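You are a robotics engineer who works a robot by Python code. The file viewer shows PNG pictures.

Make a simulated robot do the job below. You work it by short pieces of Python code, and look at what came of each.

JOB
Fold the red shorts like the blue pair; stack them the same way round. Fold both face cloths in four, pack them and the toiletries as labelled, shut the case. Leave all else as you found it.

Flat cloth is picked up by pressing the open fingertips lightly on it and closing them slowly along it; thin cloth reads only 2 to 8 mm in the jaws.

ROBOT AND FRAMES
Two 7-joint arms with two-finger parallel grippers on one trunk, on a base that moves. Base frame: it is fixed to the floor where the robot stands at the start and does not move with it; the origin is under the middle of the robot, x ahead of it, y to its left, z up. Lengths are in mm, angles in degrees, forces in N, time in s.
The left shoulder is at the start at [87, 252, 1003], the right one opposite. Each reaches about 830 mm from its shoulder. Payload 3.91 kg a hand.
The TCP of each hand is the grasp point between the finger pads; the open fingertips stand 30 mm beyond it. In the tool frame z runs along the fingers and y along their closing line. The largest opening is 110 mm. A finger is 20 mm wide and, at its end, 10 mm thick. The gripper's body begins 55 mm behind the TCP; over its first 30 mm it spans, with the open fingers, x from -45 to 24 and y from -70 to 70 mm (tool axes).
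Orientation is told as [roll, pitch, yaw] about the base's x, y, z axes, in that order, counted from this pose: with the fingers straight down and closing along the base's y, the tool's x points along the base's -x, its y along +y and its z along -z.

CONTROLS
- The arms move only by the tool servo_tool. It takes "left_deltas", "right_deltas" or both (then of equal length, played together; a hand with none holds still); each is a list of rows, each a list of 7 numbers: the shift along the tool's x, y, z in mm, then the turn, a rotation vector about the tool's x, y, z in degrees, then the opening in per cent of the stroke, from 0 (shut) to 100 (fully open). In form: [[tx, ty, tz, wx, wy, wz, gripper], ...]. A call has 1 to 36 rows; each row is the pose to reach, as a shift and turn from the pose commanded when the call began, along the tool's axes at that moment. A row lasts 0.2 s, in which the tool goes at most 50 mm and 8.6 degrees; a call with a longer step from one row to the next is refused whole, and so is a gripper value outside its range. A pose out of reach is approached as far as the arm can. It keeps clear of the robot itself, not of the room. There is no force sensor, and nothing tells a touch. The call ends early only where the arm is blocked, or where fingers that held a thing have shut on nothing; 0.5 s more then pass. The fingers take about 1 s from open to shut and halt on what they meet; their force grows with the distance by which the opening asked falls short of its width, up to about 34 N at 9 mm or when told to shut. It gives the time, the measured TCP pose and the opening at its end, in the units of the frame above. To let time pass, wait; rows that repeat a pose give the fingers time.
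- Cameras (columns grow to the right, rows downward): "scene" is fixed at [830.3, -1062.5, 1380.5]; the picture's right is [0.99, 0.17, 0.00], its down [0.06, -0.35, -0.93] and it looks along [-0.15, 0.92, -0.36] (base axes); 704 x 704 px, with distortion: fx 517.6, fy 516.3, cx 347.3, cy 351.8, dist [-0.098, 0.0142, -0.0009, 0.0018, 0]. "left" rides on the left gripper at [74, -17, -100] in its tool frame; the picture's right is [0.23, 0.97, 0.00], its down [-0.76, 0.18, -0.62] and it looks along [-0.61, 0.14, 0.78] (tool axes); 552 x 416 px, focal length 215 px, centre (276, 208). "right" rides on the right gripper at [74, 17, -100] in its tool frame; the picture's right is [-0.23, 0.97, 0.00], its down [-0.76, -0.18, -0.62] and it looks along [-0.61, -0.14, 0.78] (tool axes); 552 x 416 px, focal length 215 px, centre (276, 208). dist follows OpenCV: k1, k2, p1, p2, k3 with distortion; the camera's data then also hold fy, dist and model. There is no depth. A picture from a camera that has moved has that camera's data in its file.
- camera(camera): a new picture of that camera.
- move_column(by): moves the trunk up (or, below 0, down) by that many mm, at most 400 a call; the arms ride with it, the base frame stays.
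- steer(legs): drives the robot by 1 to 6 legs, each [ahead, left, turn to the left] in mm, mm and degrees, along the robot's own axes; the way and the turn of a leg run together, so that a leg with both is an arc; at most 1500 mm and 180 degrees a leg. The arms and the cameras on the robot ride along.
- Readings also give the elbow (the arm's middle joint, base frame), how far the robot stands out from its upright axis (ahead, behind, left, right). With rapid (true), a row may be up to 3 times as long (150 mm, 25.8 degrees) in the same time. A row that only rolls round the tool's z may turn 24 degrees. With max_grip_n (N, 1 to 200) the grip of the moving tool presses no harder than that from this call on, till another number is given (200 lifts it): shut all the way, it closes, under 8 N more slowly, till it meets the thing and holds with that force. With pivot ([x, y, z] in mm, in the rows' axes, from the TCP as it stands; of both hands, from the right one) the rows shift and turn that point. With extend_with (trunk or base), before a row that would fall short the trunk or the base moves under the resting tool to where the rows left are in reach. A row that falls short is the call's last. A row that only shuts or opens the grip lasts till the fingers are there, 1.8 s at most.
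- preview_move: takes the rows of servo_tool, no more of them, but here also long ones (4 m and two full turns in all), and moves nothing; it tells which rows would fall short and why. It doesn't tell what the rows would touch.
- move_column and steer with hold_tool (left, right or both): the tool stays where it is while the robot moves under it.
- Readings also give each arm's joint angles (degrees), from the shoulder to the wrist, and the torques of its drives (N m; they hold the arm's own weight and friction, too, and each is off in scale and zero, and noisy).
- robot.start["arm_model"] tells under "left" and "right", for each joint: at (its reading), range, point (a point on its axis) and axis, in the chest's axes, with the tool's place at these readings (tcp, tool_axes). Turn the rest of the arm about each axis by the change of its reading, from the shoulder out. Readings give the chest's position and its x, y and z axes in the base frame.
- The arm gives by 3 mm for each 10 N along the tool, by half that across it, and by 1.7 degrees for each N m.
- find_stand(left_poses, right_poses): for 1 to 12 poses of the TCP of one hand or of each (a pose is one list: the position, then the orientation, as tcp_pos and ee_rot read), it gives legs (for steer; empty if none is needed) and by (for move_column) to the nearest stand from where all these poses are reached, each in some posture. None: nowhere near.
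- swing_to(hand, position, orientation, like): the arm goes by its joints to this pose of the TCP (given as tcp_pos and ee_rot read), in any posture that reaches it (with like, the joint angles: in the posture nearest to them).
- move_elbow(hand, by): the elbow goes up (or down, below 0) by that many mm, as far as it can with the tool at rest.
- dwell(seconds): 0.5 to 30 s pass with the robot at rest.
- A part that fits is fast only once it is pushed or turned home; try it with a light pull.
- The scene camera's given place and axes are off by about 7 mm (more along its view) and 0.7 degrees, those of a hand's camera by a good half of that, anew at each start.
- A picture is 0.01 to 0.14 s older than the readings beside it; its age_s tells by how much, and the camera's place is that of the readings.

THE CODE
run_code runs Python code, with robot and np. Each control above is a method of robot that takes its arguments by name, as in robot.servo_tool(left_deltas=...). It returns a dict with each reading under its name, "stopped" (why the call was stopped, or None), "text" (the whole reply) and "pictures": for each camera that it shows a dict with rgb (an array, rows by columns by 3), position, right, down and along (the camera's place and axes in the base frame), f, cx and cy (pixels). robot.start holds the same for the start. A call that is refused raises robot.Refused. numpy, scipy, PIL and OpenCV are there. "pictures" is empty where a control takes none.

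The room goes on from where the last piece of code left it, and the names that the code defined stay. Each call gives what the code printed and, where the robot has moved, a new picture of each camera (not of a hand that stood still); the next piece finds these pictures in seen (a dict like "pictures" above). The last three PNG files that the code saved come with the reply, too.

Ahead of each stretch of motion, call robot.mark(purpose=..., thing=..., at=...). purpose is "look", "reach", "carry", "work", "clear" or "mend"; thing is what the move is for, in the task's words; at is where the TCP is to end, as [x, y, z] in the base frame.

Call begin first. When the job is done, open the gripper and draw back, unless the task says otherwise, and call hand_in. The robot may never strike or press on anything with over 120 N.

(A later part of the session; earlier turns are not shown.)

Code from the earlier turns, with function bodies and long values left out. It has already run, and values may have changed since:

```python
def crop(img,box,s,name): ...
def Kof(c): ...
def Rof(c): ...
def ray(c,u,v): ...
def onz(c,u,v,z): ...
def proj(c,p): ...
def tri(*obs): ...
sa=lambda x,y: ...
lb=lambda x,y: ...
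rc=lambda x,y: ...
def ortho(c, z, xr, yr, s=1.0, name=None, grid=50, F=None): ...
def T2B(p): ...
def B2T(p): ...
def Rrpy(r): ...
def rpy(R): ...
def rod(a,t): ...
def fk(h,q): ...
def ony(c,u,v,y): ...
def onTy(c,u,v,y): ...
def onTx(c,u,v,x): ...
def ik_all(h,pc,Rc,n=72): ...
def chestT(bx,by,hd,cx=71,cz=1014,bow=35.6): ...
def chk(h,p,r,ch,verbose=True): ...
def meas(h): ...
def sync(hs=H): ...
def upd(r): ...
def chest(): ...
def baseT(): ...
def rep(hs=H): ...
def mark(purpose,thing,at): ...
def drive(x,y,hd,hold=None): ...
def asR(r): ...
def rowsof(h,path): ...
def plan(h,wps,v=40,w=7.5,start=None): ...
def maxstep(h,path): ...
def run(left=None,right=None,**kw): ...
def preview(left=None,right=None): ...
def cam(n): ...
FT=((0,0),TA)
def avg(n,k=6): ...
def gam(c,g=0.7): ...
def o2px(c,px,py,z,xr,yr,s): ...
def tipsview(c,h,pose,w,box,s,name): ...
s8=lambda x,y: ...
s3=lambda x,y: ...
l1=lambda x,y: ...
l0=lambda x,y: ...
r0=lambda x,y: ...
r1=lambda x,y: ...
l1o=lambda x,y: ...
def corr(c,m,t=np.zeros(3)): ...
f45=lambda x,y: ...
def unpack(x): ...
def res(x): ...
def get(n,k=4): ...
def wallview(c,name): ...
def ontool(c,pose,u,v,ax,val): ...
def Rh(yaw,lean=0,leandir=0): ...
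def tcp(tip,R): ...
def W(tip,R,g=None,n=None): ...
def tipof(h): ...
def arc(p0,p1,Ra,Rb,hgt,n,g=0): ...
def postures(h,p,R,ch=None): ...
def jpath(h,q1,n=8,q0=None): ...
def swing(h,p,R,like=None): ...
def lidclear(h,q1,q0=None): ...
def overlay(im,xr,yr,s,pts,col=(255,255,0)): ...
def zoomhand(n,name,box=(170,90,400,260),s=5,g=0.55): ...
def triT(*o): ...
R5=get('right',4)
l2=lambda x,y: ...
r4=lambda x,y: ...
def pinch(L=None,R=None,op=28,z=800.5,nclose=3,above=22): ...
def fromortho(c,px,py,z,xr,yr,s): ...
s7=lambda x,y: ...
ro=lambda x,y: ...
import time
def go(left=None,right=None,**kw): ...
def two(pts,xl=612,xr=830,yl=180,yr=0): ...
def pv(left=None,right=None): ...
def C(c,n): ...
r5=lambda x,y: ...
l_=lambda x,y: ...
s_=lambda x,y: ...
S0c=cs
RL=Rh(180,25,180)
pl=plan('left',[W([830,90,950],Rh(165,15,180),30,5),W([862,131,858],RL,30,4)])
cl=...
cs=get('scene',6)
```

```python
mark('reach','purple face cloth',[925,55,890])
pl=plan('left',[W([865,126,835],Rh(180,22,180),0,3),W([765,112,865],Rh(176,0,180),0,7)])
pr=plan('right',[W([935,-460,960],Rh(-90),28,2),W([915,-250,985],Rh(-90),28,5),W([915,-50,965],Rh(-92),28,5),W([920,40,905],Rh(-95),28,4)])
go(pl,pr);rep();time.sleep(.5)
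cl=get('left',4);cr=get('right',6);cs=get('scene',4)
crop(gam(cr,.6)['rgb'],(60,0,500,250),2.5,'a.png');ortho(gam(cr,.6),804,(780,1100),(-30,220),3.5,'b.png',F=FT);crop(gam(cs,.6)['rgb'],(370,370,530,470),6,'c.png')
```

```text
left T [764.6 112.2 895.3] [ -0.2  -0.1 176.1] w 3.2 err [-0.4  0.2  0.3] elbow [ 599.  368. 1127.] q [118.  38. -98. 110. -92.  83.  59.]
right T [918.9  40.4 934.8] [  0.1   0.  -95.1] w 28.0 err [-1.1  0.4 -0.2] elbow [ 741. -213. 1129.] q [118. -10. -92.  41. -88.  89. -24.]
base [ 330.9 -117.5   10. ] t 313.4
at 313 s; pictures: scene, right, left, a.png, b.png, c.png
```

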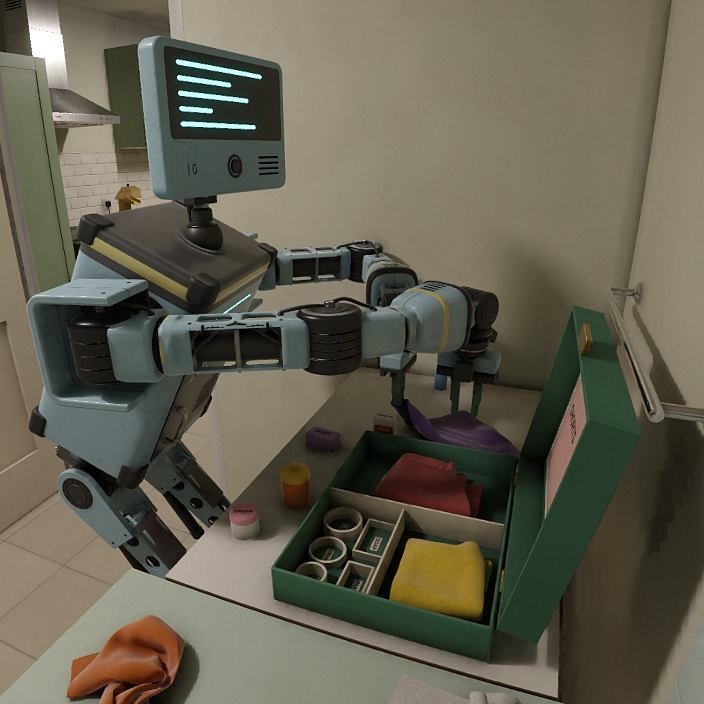

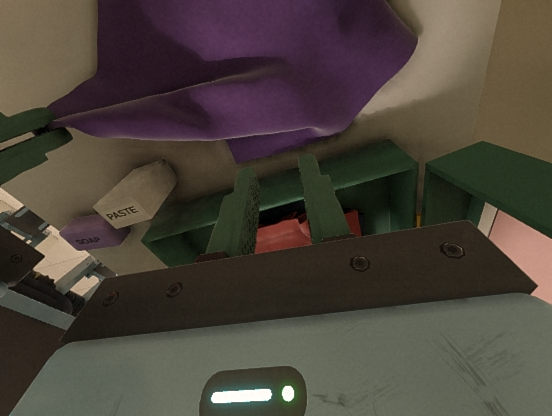

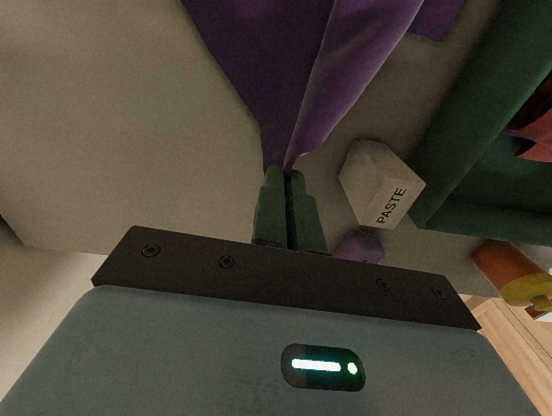

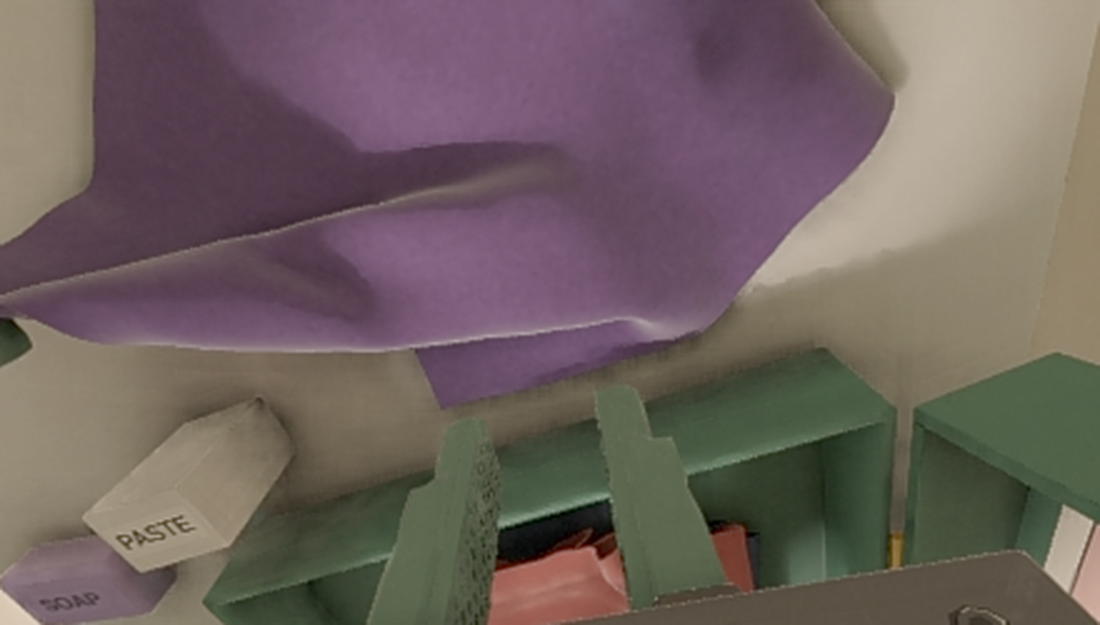

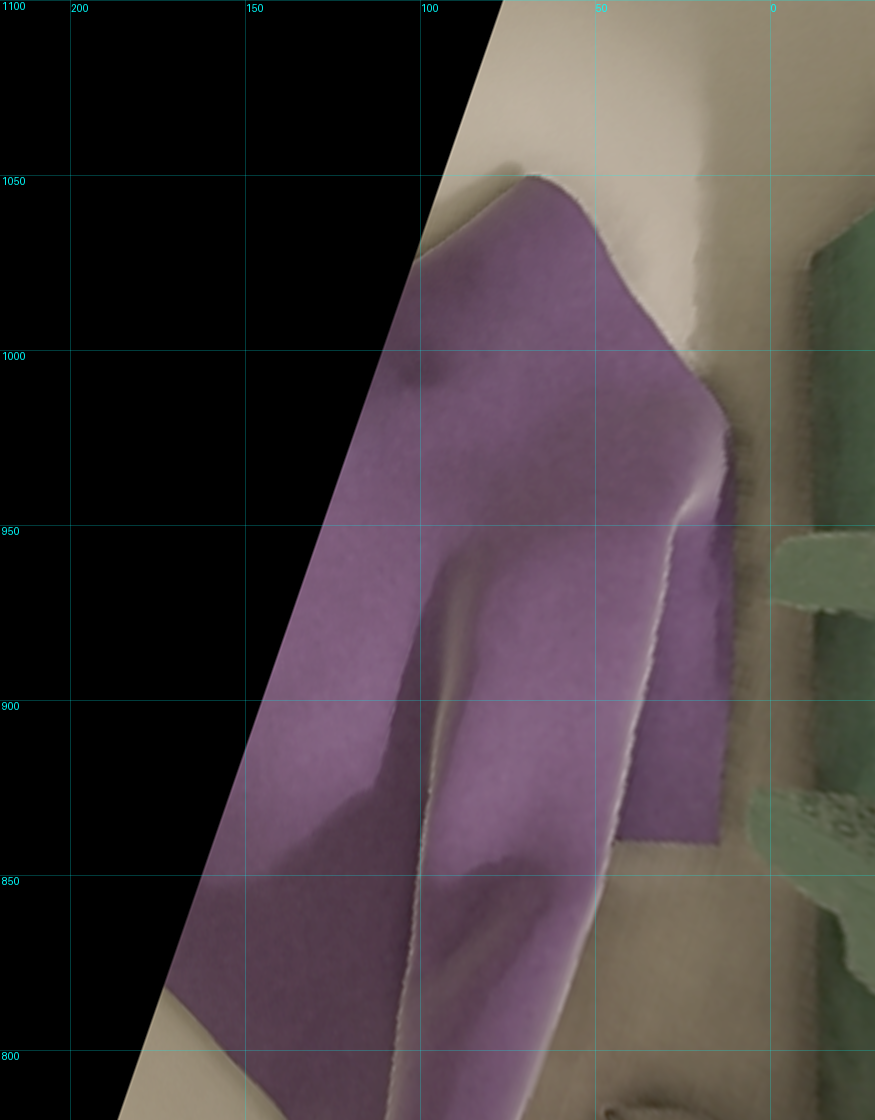

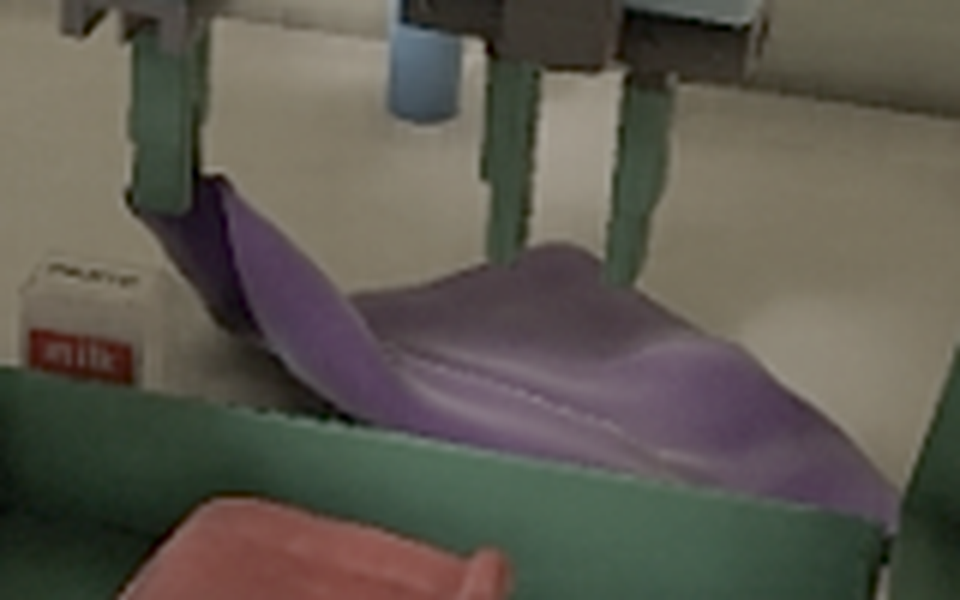

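```python
mark('reach','purple face cloth',[869,29,800.5])
RR=Rh(-90)
pl=plan('left',[W([755,116,870],Rh(218),0,6)])
pr=plan('right',[W([900,32,880],Rh(-93),28,3),W([872,29,845],RR,28,3)])
go(pl,pr);rep()
cr=get('right',4);ortho(gam(cr,.6),804,(820,940),(-20,100),7,'b.png',F=FT,grid=10)
```

```text
left T [754.4 116.5 899.3] [   0.1    0.1 -142. ] w 3.2 err [-0.6  0.5 -0.7] elbow [ 591.  376. 1127.] q [118.  39. -98. 113. -92.  83. 102.]
right T [872.2  29.6 875.2] [  0.1  -0.1 -90.2] w 28.0 err [0.2 0.6 0.2] elbow [ 756. -254. 1100.] q [113.  -2. -95.  61. -92.  84. -16.]
base [ 330.9 -117.5   10. ] t 315.8
at 316 s; pictures: scene, right, left, b.png
```

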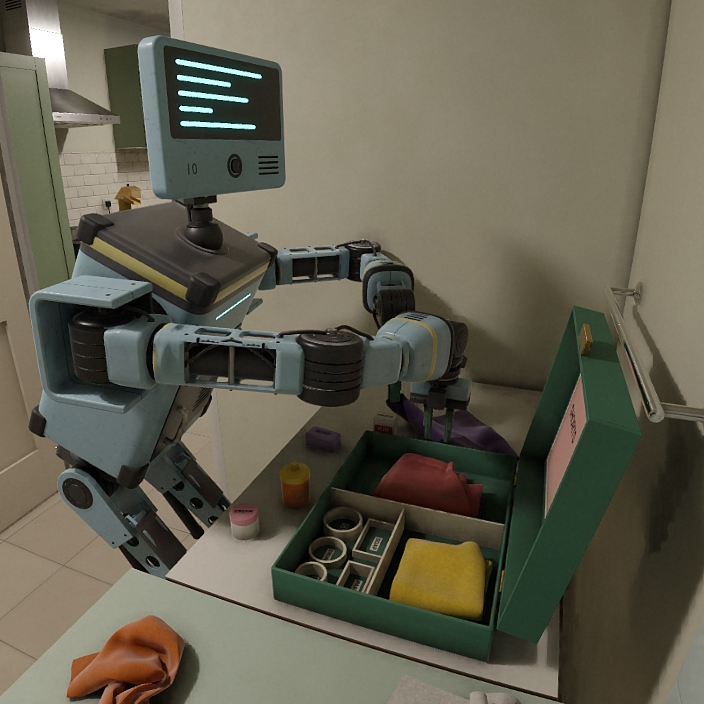

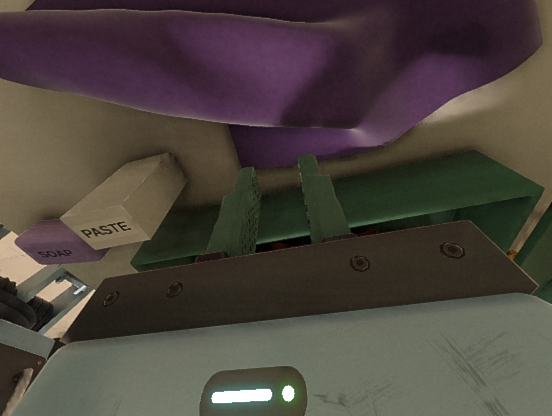

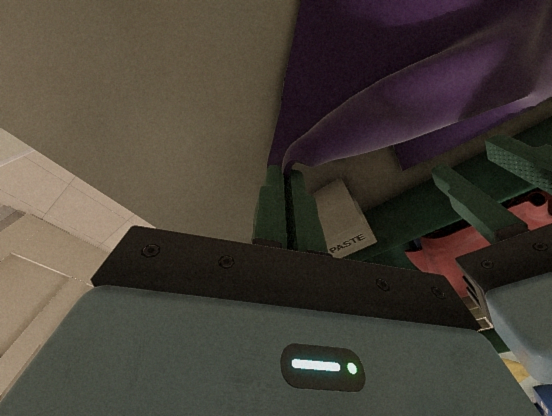

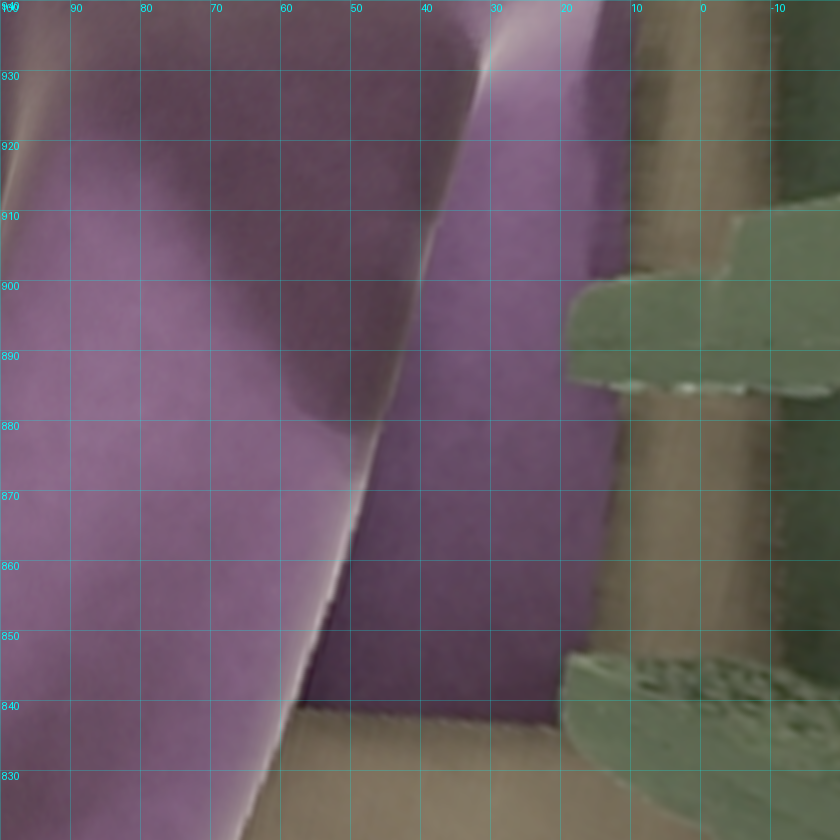

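```python
mark('reach','purple face cloth',[846,30,800.5])
RR=Rh(-94)
pr=plan('right',[W([847,29.5,822],RR,28,2),W([846.5,29.5,800.5],RR,28,2)])
go(None,pr);print(tipof('right'))
run(None,plan('right',[W([846.5,29.5,800.5],RR,0,3)]));rep()
cr=get('right',4);crop(gam(cr,.6)['rgb'],(130,40,430,260),3.5,'b.png')
```

```text
[846.3  29.4 803.5]
left T [753.6 115.8 899.9] [   0.1    0.1 -142. ] w 3.2 err [-1.4 -0.2 -0.1] elbow [ 591.  376. 1127.] q [118.  39. -98. 113. -92.  83. 102.]
right T [845.5  30.1 834.1] [  0.1  -0.3 -94. ] w 4.8 err [-1.   0.6  3.6] elbow [ 755. -259. 1078.] q [110.  -2. -98.  66. -94.  80.  -8.]
base [ 330.9 -117.5   10. ] t 318.1
at 318 s; pictures: scene, right, b.png
```

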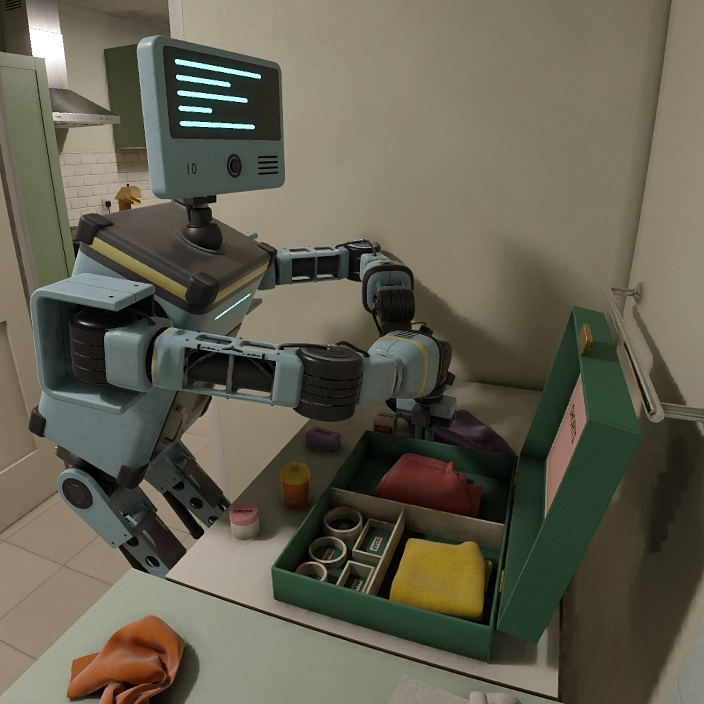

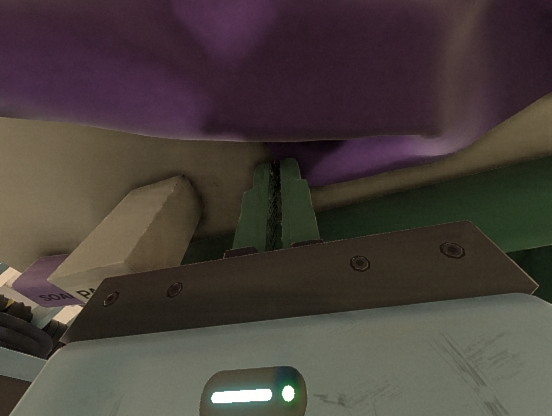

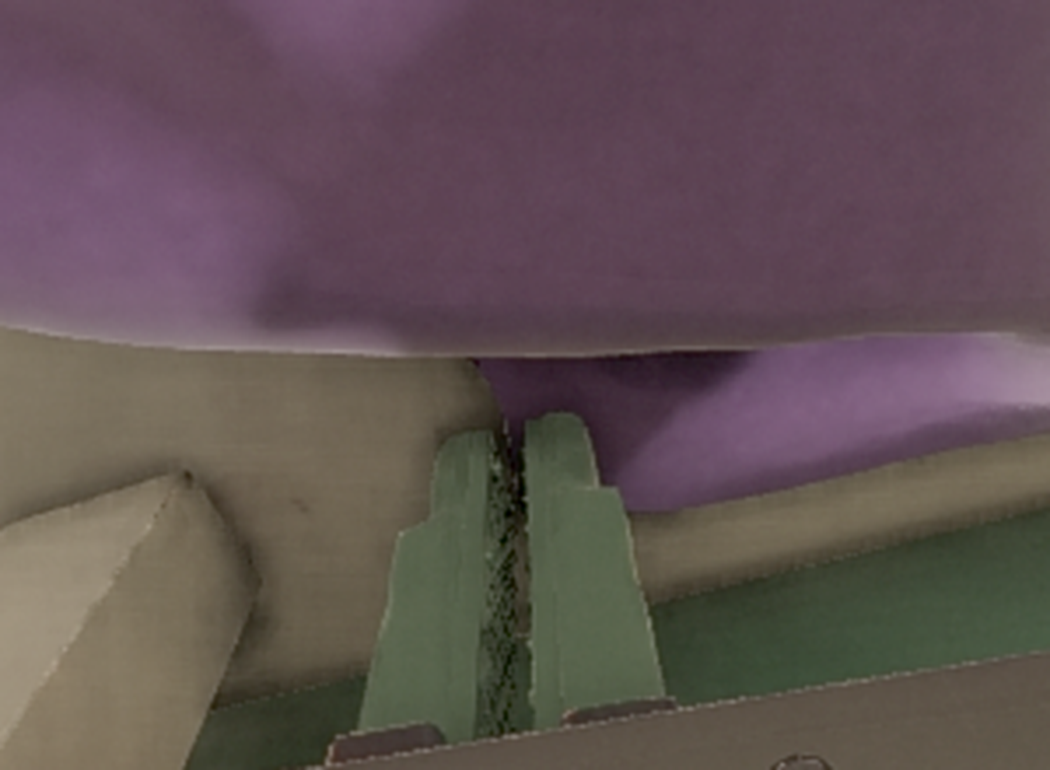

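```python
mark('work','purple face cloth',[930,-10,1145])
pl=plan('left',[W([757,114,900],Rh(210),0,2),W([765,105,1020],Rh(180),0,5),W([770,70,1145],Rh(155),0,5)])
pr=plan('right',[W([870,32,860],Rh(-85),0,2),W([930,25,1010],Rh(-52),0,5),W([950,-12,1145],Rh(-25),0,5)])
print([round(np.linalg.norm(a[0]-b[0])) for a,b in zip(pl,pr)],pv(pl,pr))
```

```text
[143, 145, 152, 160, 170, 178, 184, 188, 192, 195, 197, 198] right hand would fall short: row 9, 10, 11, 12 (row 9: the arm would meet the robot's body; short by 30.0 mm and 6.0 degrees; no clear posture reaches the last pose from here; it does with the base 100.0 mm ahead and 0.0 to the left; it does with the tool turned by [24.0, -18.0, 0.0] degrees about the base axes; with extend_with the robot looks for a place from which the rows are in reach)
at 318 s; pictures: scene
```

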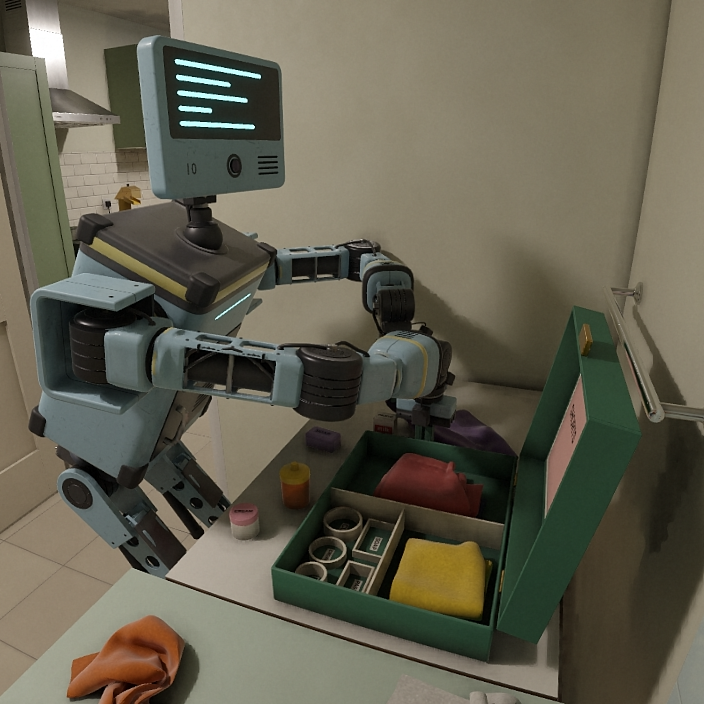

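```python
pl=plan('left',[W([757,114,900],Rh(210),0,2),W([770,105,1020],Rh(180),0,5),W([785,80,1110],Rh(155),0,4),W([790,20,1150],Rh(140),0,2),W([775,-70,1150],Rh(135),0,3)])
pr=plan('right',[W([870,32,860],Rh(-85),0,2),W([925,12,1010],Rh(-52),0,5),W([935,-55,1110],Rh(-43),0,4),W([935,-122,1150],Rh(-44),0,2),W([920,-215,1150],Rh(-45),0,3)])
print([round(np.linalg.norm(a[0]-b[0])) for a,b in zip(pl,pr)],pv(pl,pr))
```

```text
[143, 145, 151, 160, 169, 177, 181, 184, 190, 196, 202, 203, 203, 204, 205, 205] every row is in reach
at 318 s; pictures: scene
```

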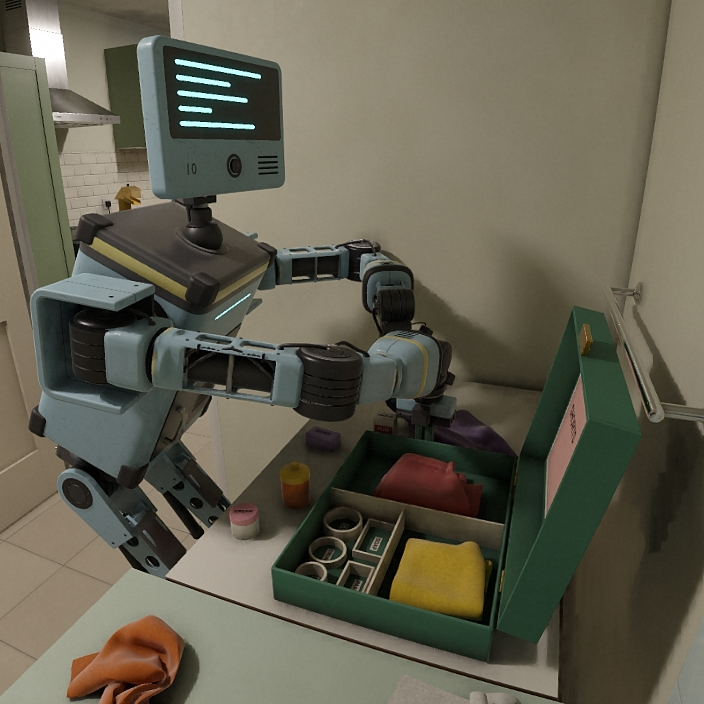

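```python
go(pl[:11],pr[:11]);rep();time.sleep(1)
cs=get('scene',3);crop(gam(cs,.6)['rgb'],(340,280,560,520),4,'c.png')
```

```text
left T [ 784.7   80.8 1139.5] [ -0.1  -0.1 154.8] w 3.2 err [-0.3  0.8 -0.5] elbow [ 606.  320. 1255.] q [141.  28. -87.  94. -68. 102.  33.]
right T [ 934.6  -54.4 1140.3] [ -0.1   0.  -43.2] w 2.4 err [-0.4  0.6  0.3] elbow [ 747. -280. 1235.] q [135.   2. -84.  46. -82. 107. -81.]
base [ 330.9 -117.5   10. ] t 320.9
at 323 s; pictures: scene, right, left, c.png
```

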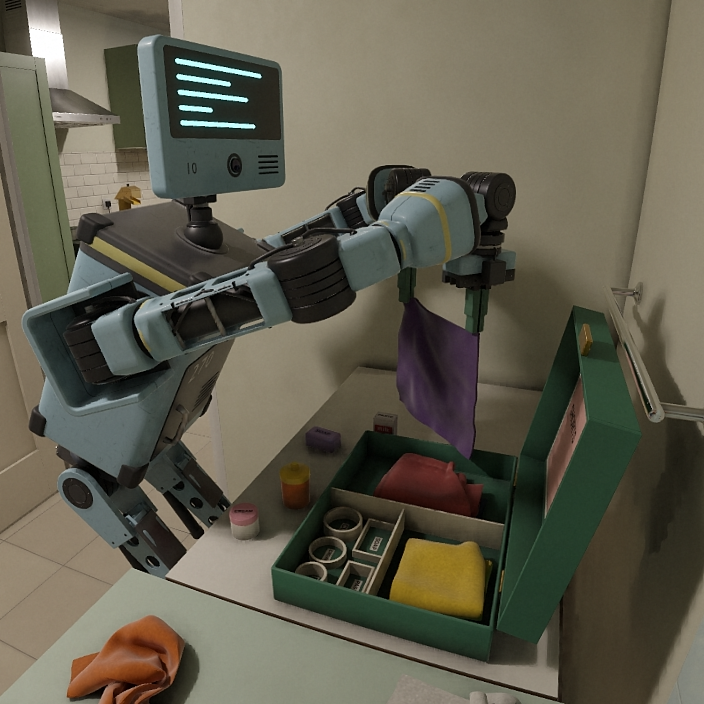

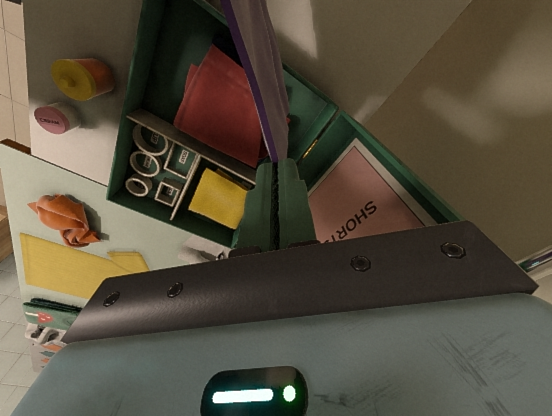

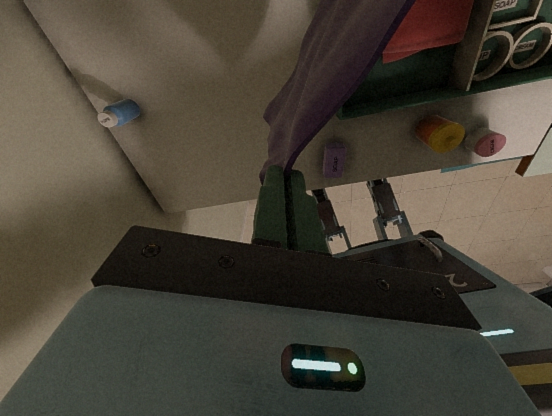

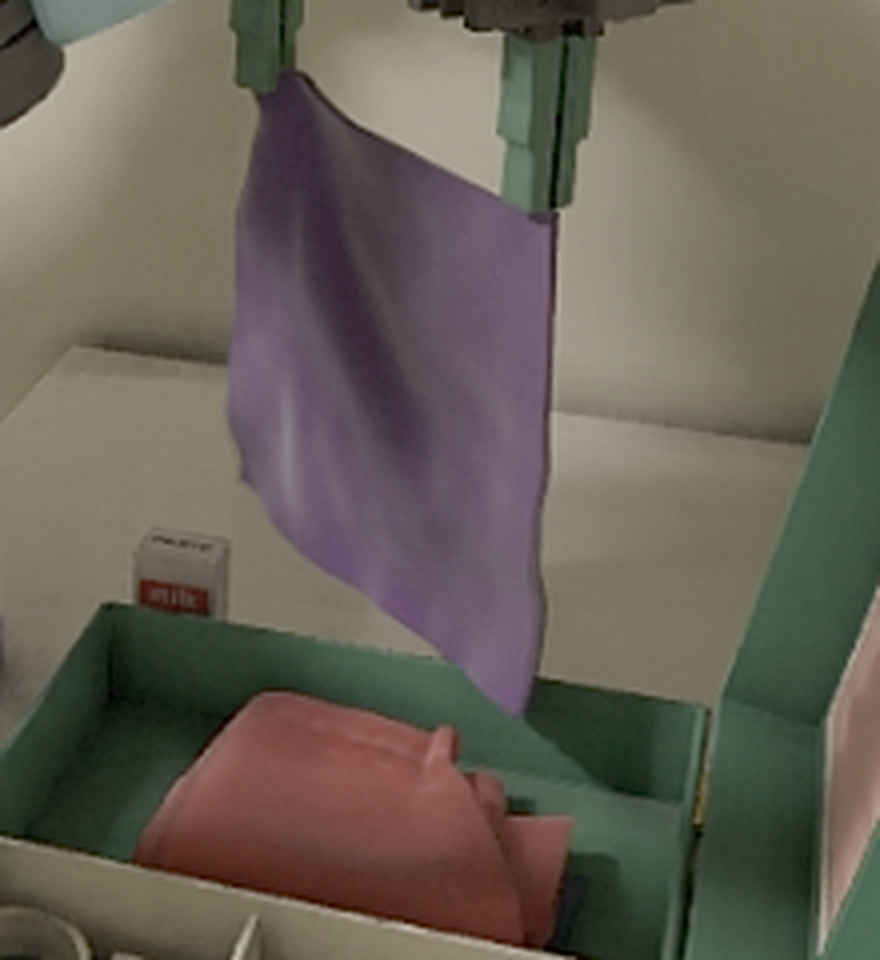

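```python
print(onTy(cs,470,459.5,-62),onTy(cs,340+243/4,280+480/4,90))
go(pl[11:],pr[11:]);drive(329,-118,55);rep();time.sleep(1.5)
cs=get('scene',3);crop(gam(cs,.6)['rgb'],(300,230,500,450),4.5,'c.png')
cl=get('left',4);cr=get('right',4)
crop(gam(cl,.6)['rgb'],(130,0,430,230),3.5,'a.png');crop(gam(cr,.6)['rgb'],(130,0,430,230),3.5,'b.png')
```

```text
[951.  -62.  860.2] [778.8  90.  882.3]
left T [ 608.8  230.3 1179.6] [   0.1   -0.  -179.8] w 3.2 err [0. 0. 0.] elbow [ 324.  321. 1294.] q [147.   6. -86.  79. -62. 102.  23.]
right T [ 815.   231.2 1180.3] [0.1 0.1 0.1] w 2.4 err [0. 0. 0.] elbow [ 836.  -62. 1273.] q [146.  28. -95.  71. -69. 106. -80.]
base [ 332.6 -115.2   55.1] t 327.9
at 330 s; pictures: scene, right, left, c.png, a.png, b.png
```

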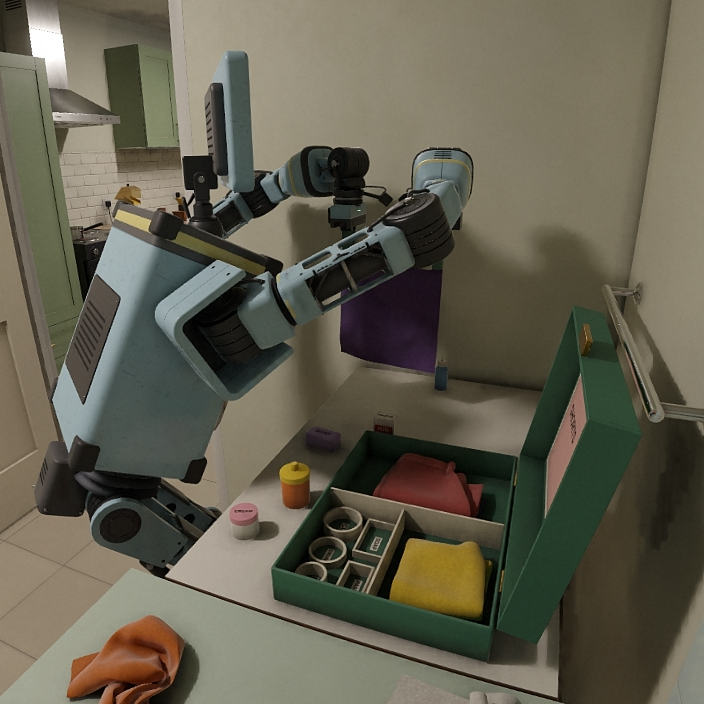

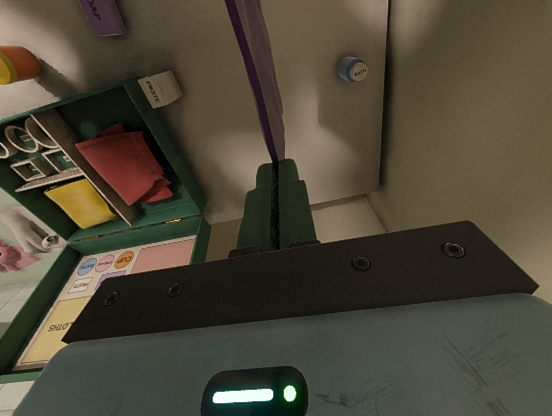

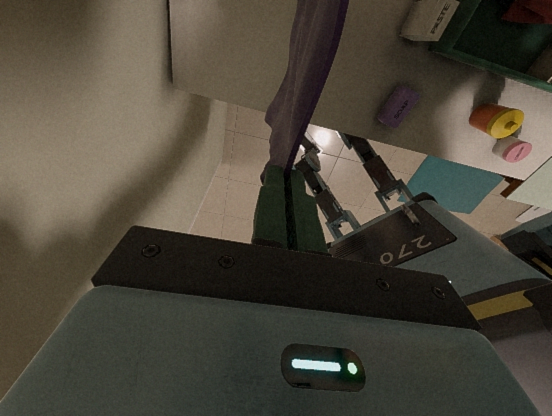

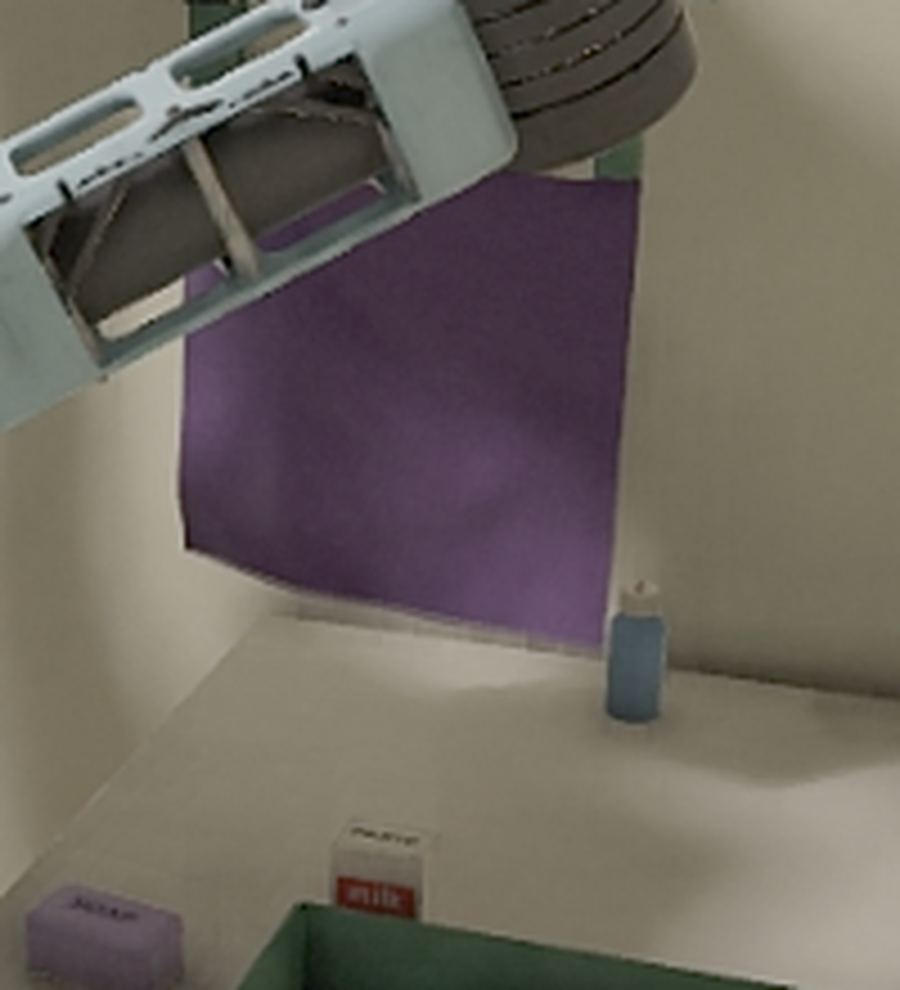

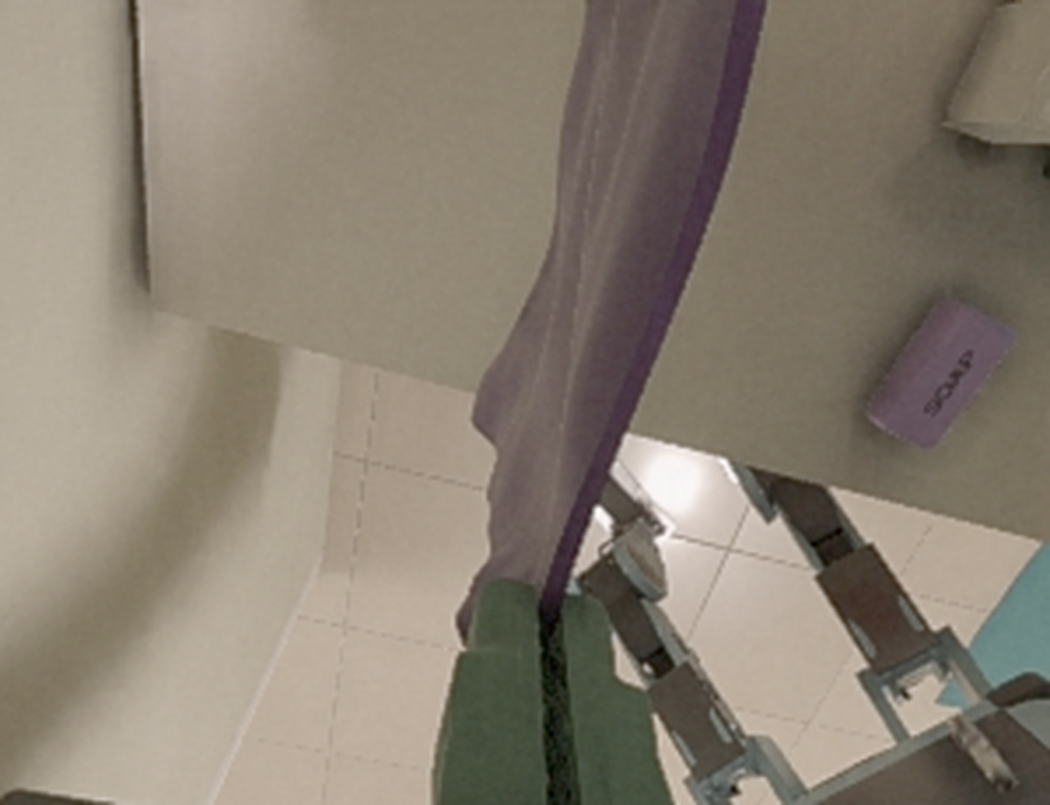

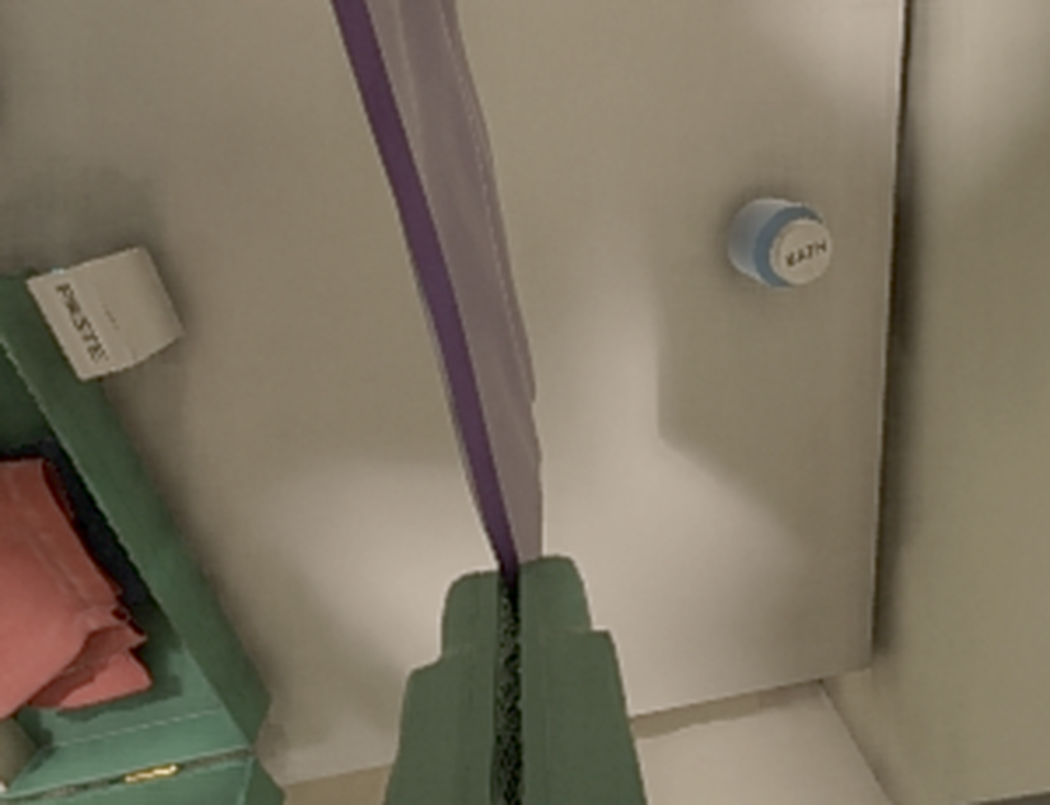

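```python
s_=lambda x,y:(cs,300+x/4.5,230+y/4.5)
print('BL',triT(s_(186,548),(cl,130+473/3.5,420/3.5)),onTy(*s_(186,548),245))
print('BR',triT(s_(603,648),(cr,130+535/3.5,398/3.5)),onTy(*s_(603,648),235))
print('TR',onTy(*s_(640,182),231),'L side',onTy(*s_(183,300),240),onTy(*s_(180,480),245),'Bmid',onTy(*s_(300,590),240))
print(tipof('left'),tipof('right'))
```

```text
BL (array([577., 248., 912.]), [3.7, 3.7]) [581.8 245.  912.8]
BR (array([833., 231., 896.]), [11.3, 11.3]) [821.7 235.  890.3]
TR [ 827.4  231.  1141.8] L side [ 583.6  240.  1058.2] [578.7 245.  953. ] Bmid [651.  240.  898.6]
[ 608.8  230.3 1149.6] [ 814.9  231.2 1150.3]
at 330 s; pictures: none, as the robot has not moved
```

```python
mark('work','purple face cloth',[841,118,936])
def two2(pts,xl=628,xr=841,dz=20):
    return (plan('left',[W([xl,y,z],Rh(180),0,n) for y,z,n in pts]),plan('right',[W([xr,y,z+dz],Rh(0),0,n) for y,z,n in pts]))
pl,pr=two2([(292,1078,7)])
go(pl,pr);time.sleep(2)
cs=get('scene',3);crop(gam(cs,.6)['rgb'],(300,250,500,450),4.5,'c.png')
cl=get('left',4);cr=get('right',4)
crop(gam(cl,.6)['rgb'],(130,0,430,230),3.5,'a.png');crop(gam(cr,.6)['rgb'],(130,0,430,230),3.5,'b.png');rep()
```

```text
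left T [ 628.3  292.9 1107.7] [   0.1   -0.  -179.8] w 3.2 err [ 0.3  0.9 -0.3] elbow [ 328.  344. 1250.] q [139.   7. -91.  76. -70.  97.  15.]
right T [ 840.8  292.  1128.1] [ 0.1 -0.2 -0. ] w 2.4 err [-0.2  0.   0.1] elbow [ 813.   -7. 1244.] q [139.  19. -97.  54. -74. 102. -90.]
base [ 332.6 -115.2   55.1] t 332.3
at 334 s; pictures: scene, right, left, c.png, a.png, b.png
```

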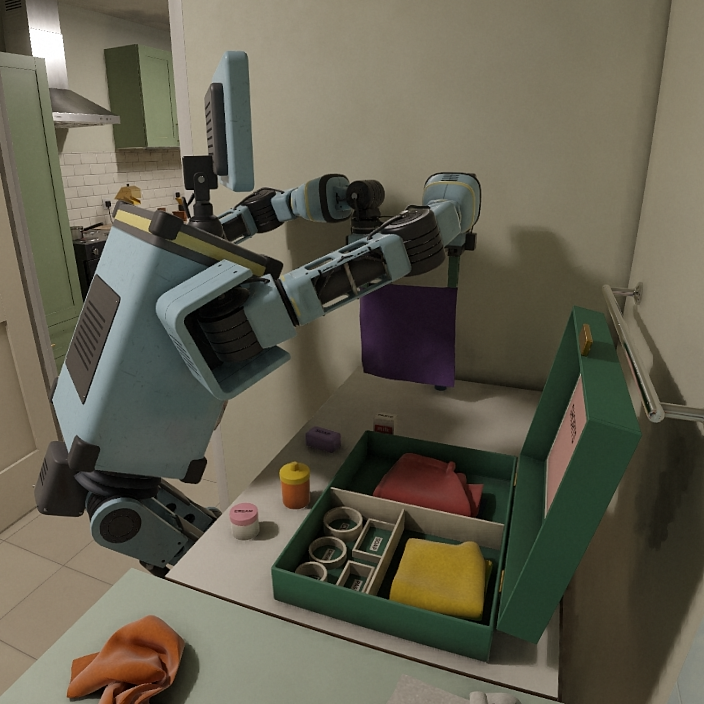

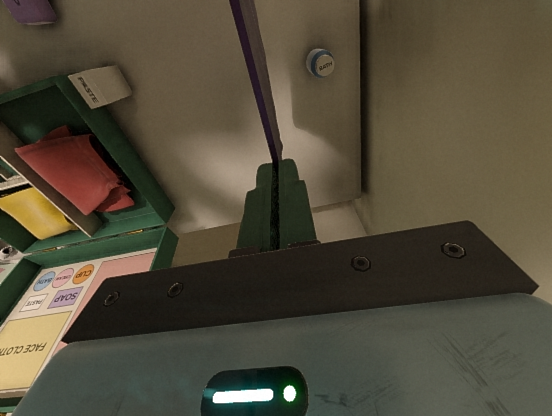

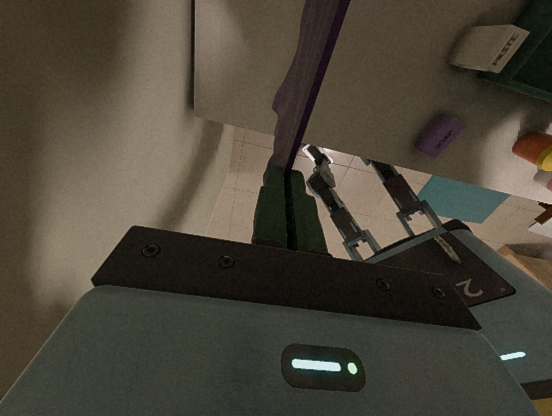

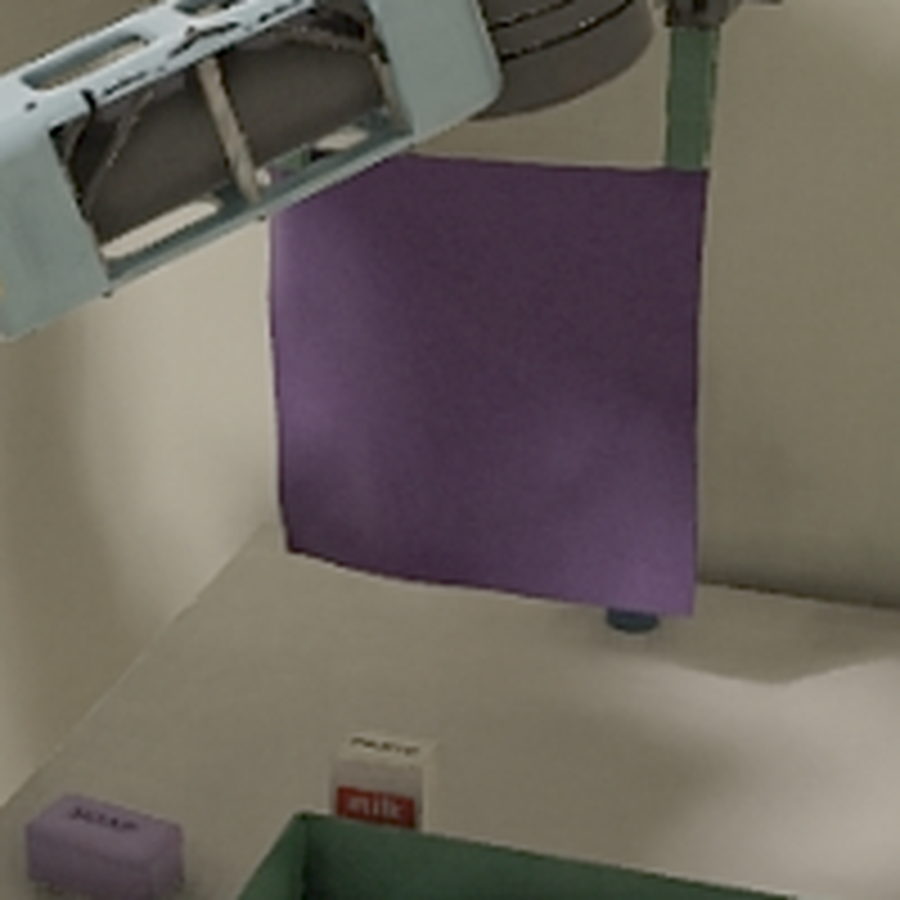

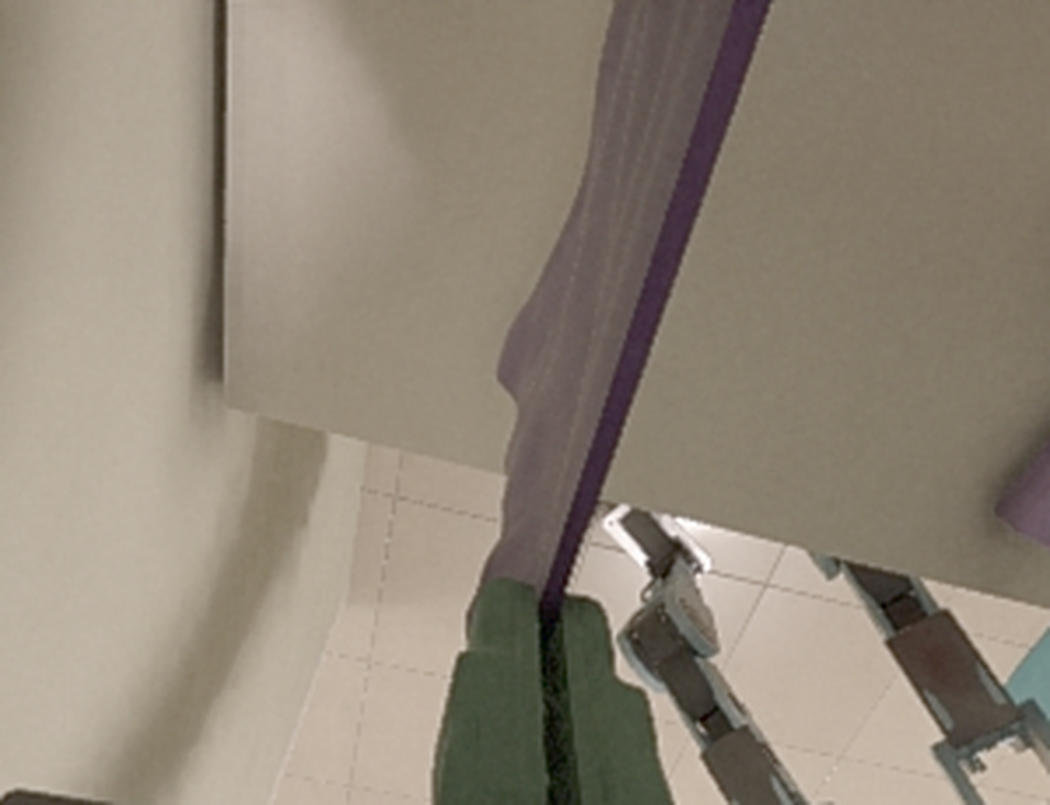

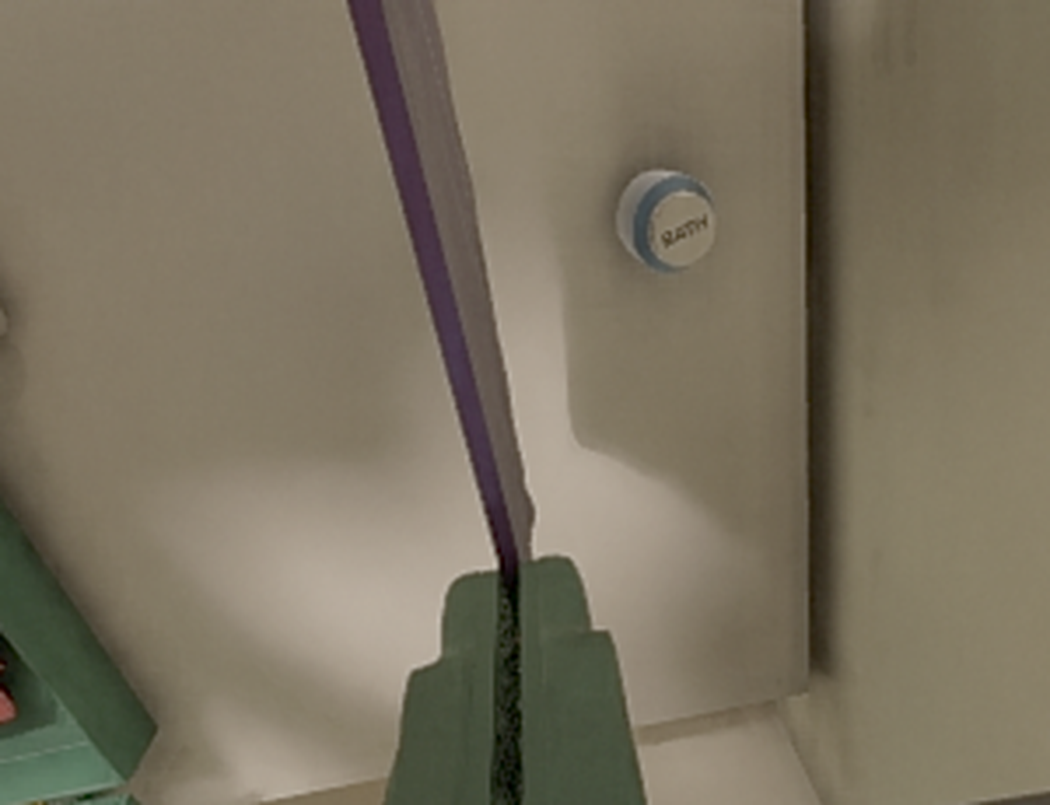

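```python
s_=lambda x,y:(cs,300+x/4.5,250+y/4.5)
print(onTy(*s_(693,613),295),onTy(*s_(288,550),310),onTy(*s_(420,580),298))
pl,pr=two2([(268,1042,2),(215,1014,3),(168,966,3),(125,914,4)],dz=18)
go(pl,pr);rep();time.sleep(1)
cl=get('left',4);cr=get('right',4);cs=get('scene',4)
ortho(gam(cl,.6),804,(560,760),(60,320),4,'a.png',F=FT);ortho(gam(cr,.6),804,(700,900),(60,320),4,'b.png',F=FT);crop(gam(cs,.6)['rgb'],(300,320,480,450),5,'c.png')
```

```text
[863.  295.  838.1] [620.7 310.  835.4] [705.2 298.  833.6]
left T [627.6 125.3 944.1] [   0.1   -0.1 -179.9] w 3.2 err [-0.4  0.3  0.1] elbow [ 390.  315. 1189.] q [129.  -4. -99.  97. -79.  79.  44.]
right T [840.4 125.3 962.4] [ 0.2 -0.1 -0. ] w 2.4 err [-0.6  0.3  0.4] elbow [ 902. -177. 1171.] q [ 131.   54. -103.  108.  -83.   86.  -73.]
base [ 332.6 -115.2   55.1] t 337.3
at 338 s; pictures: scene, right, left, a.png, b.png, c.png
```

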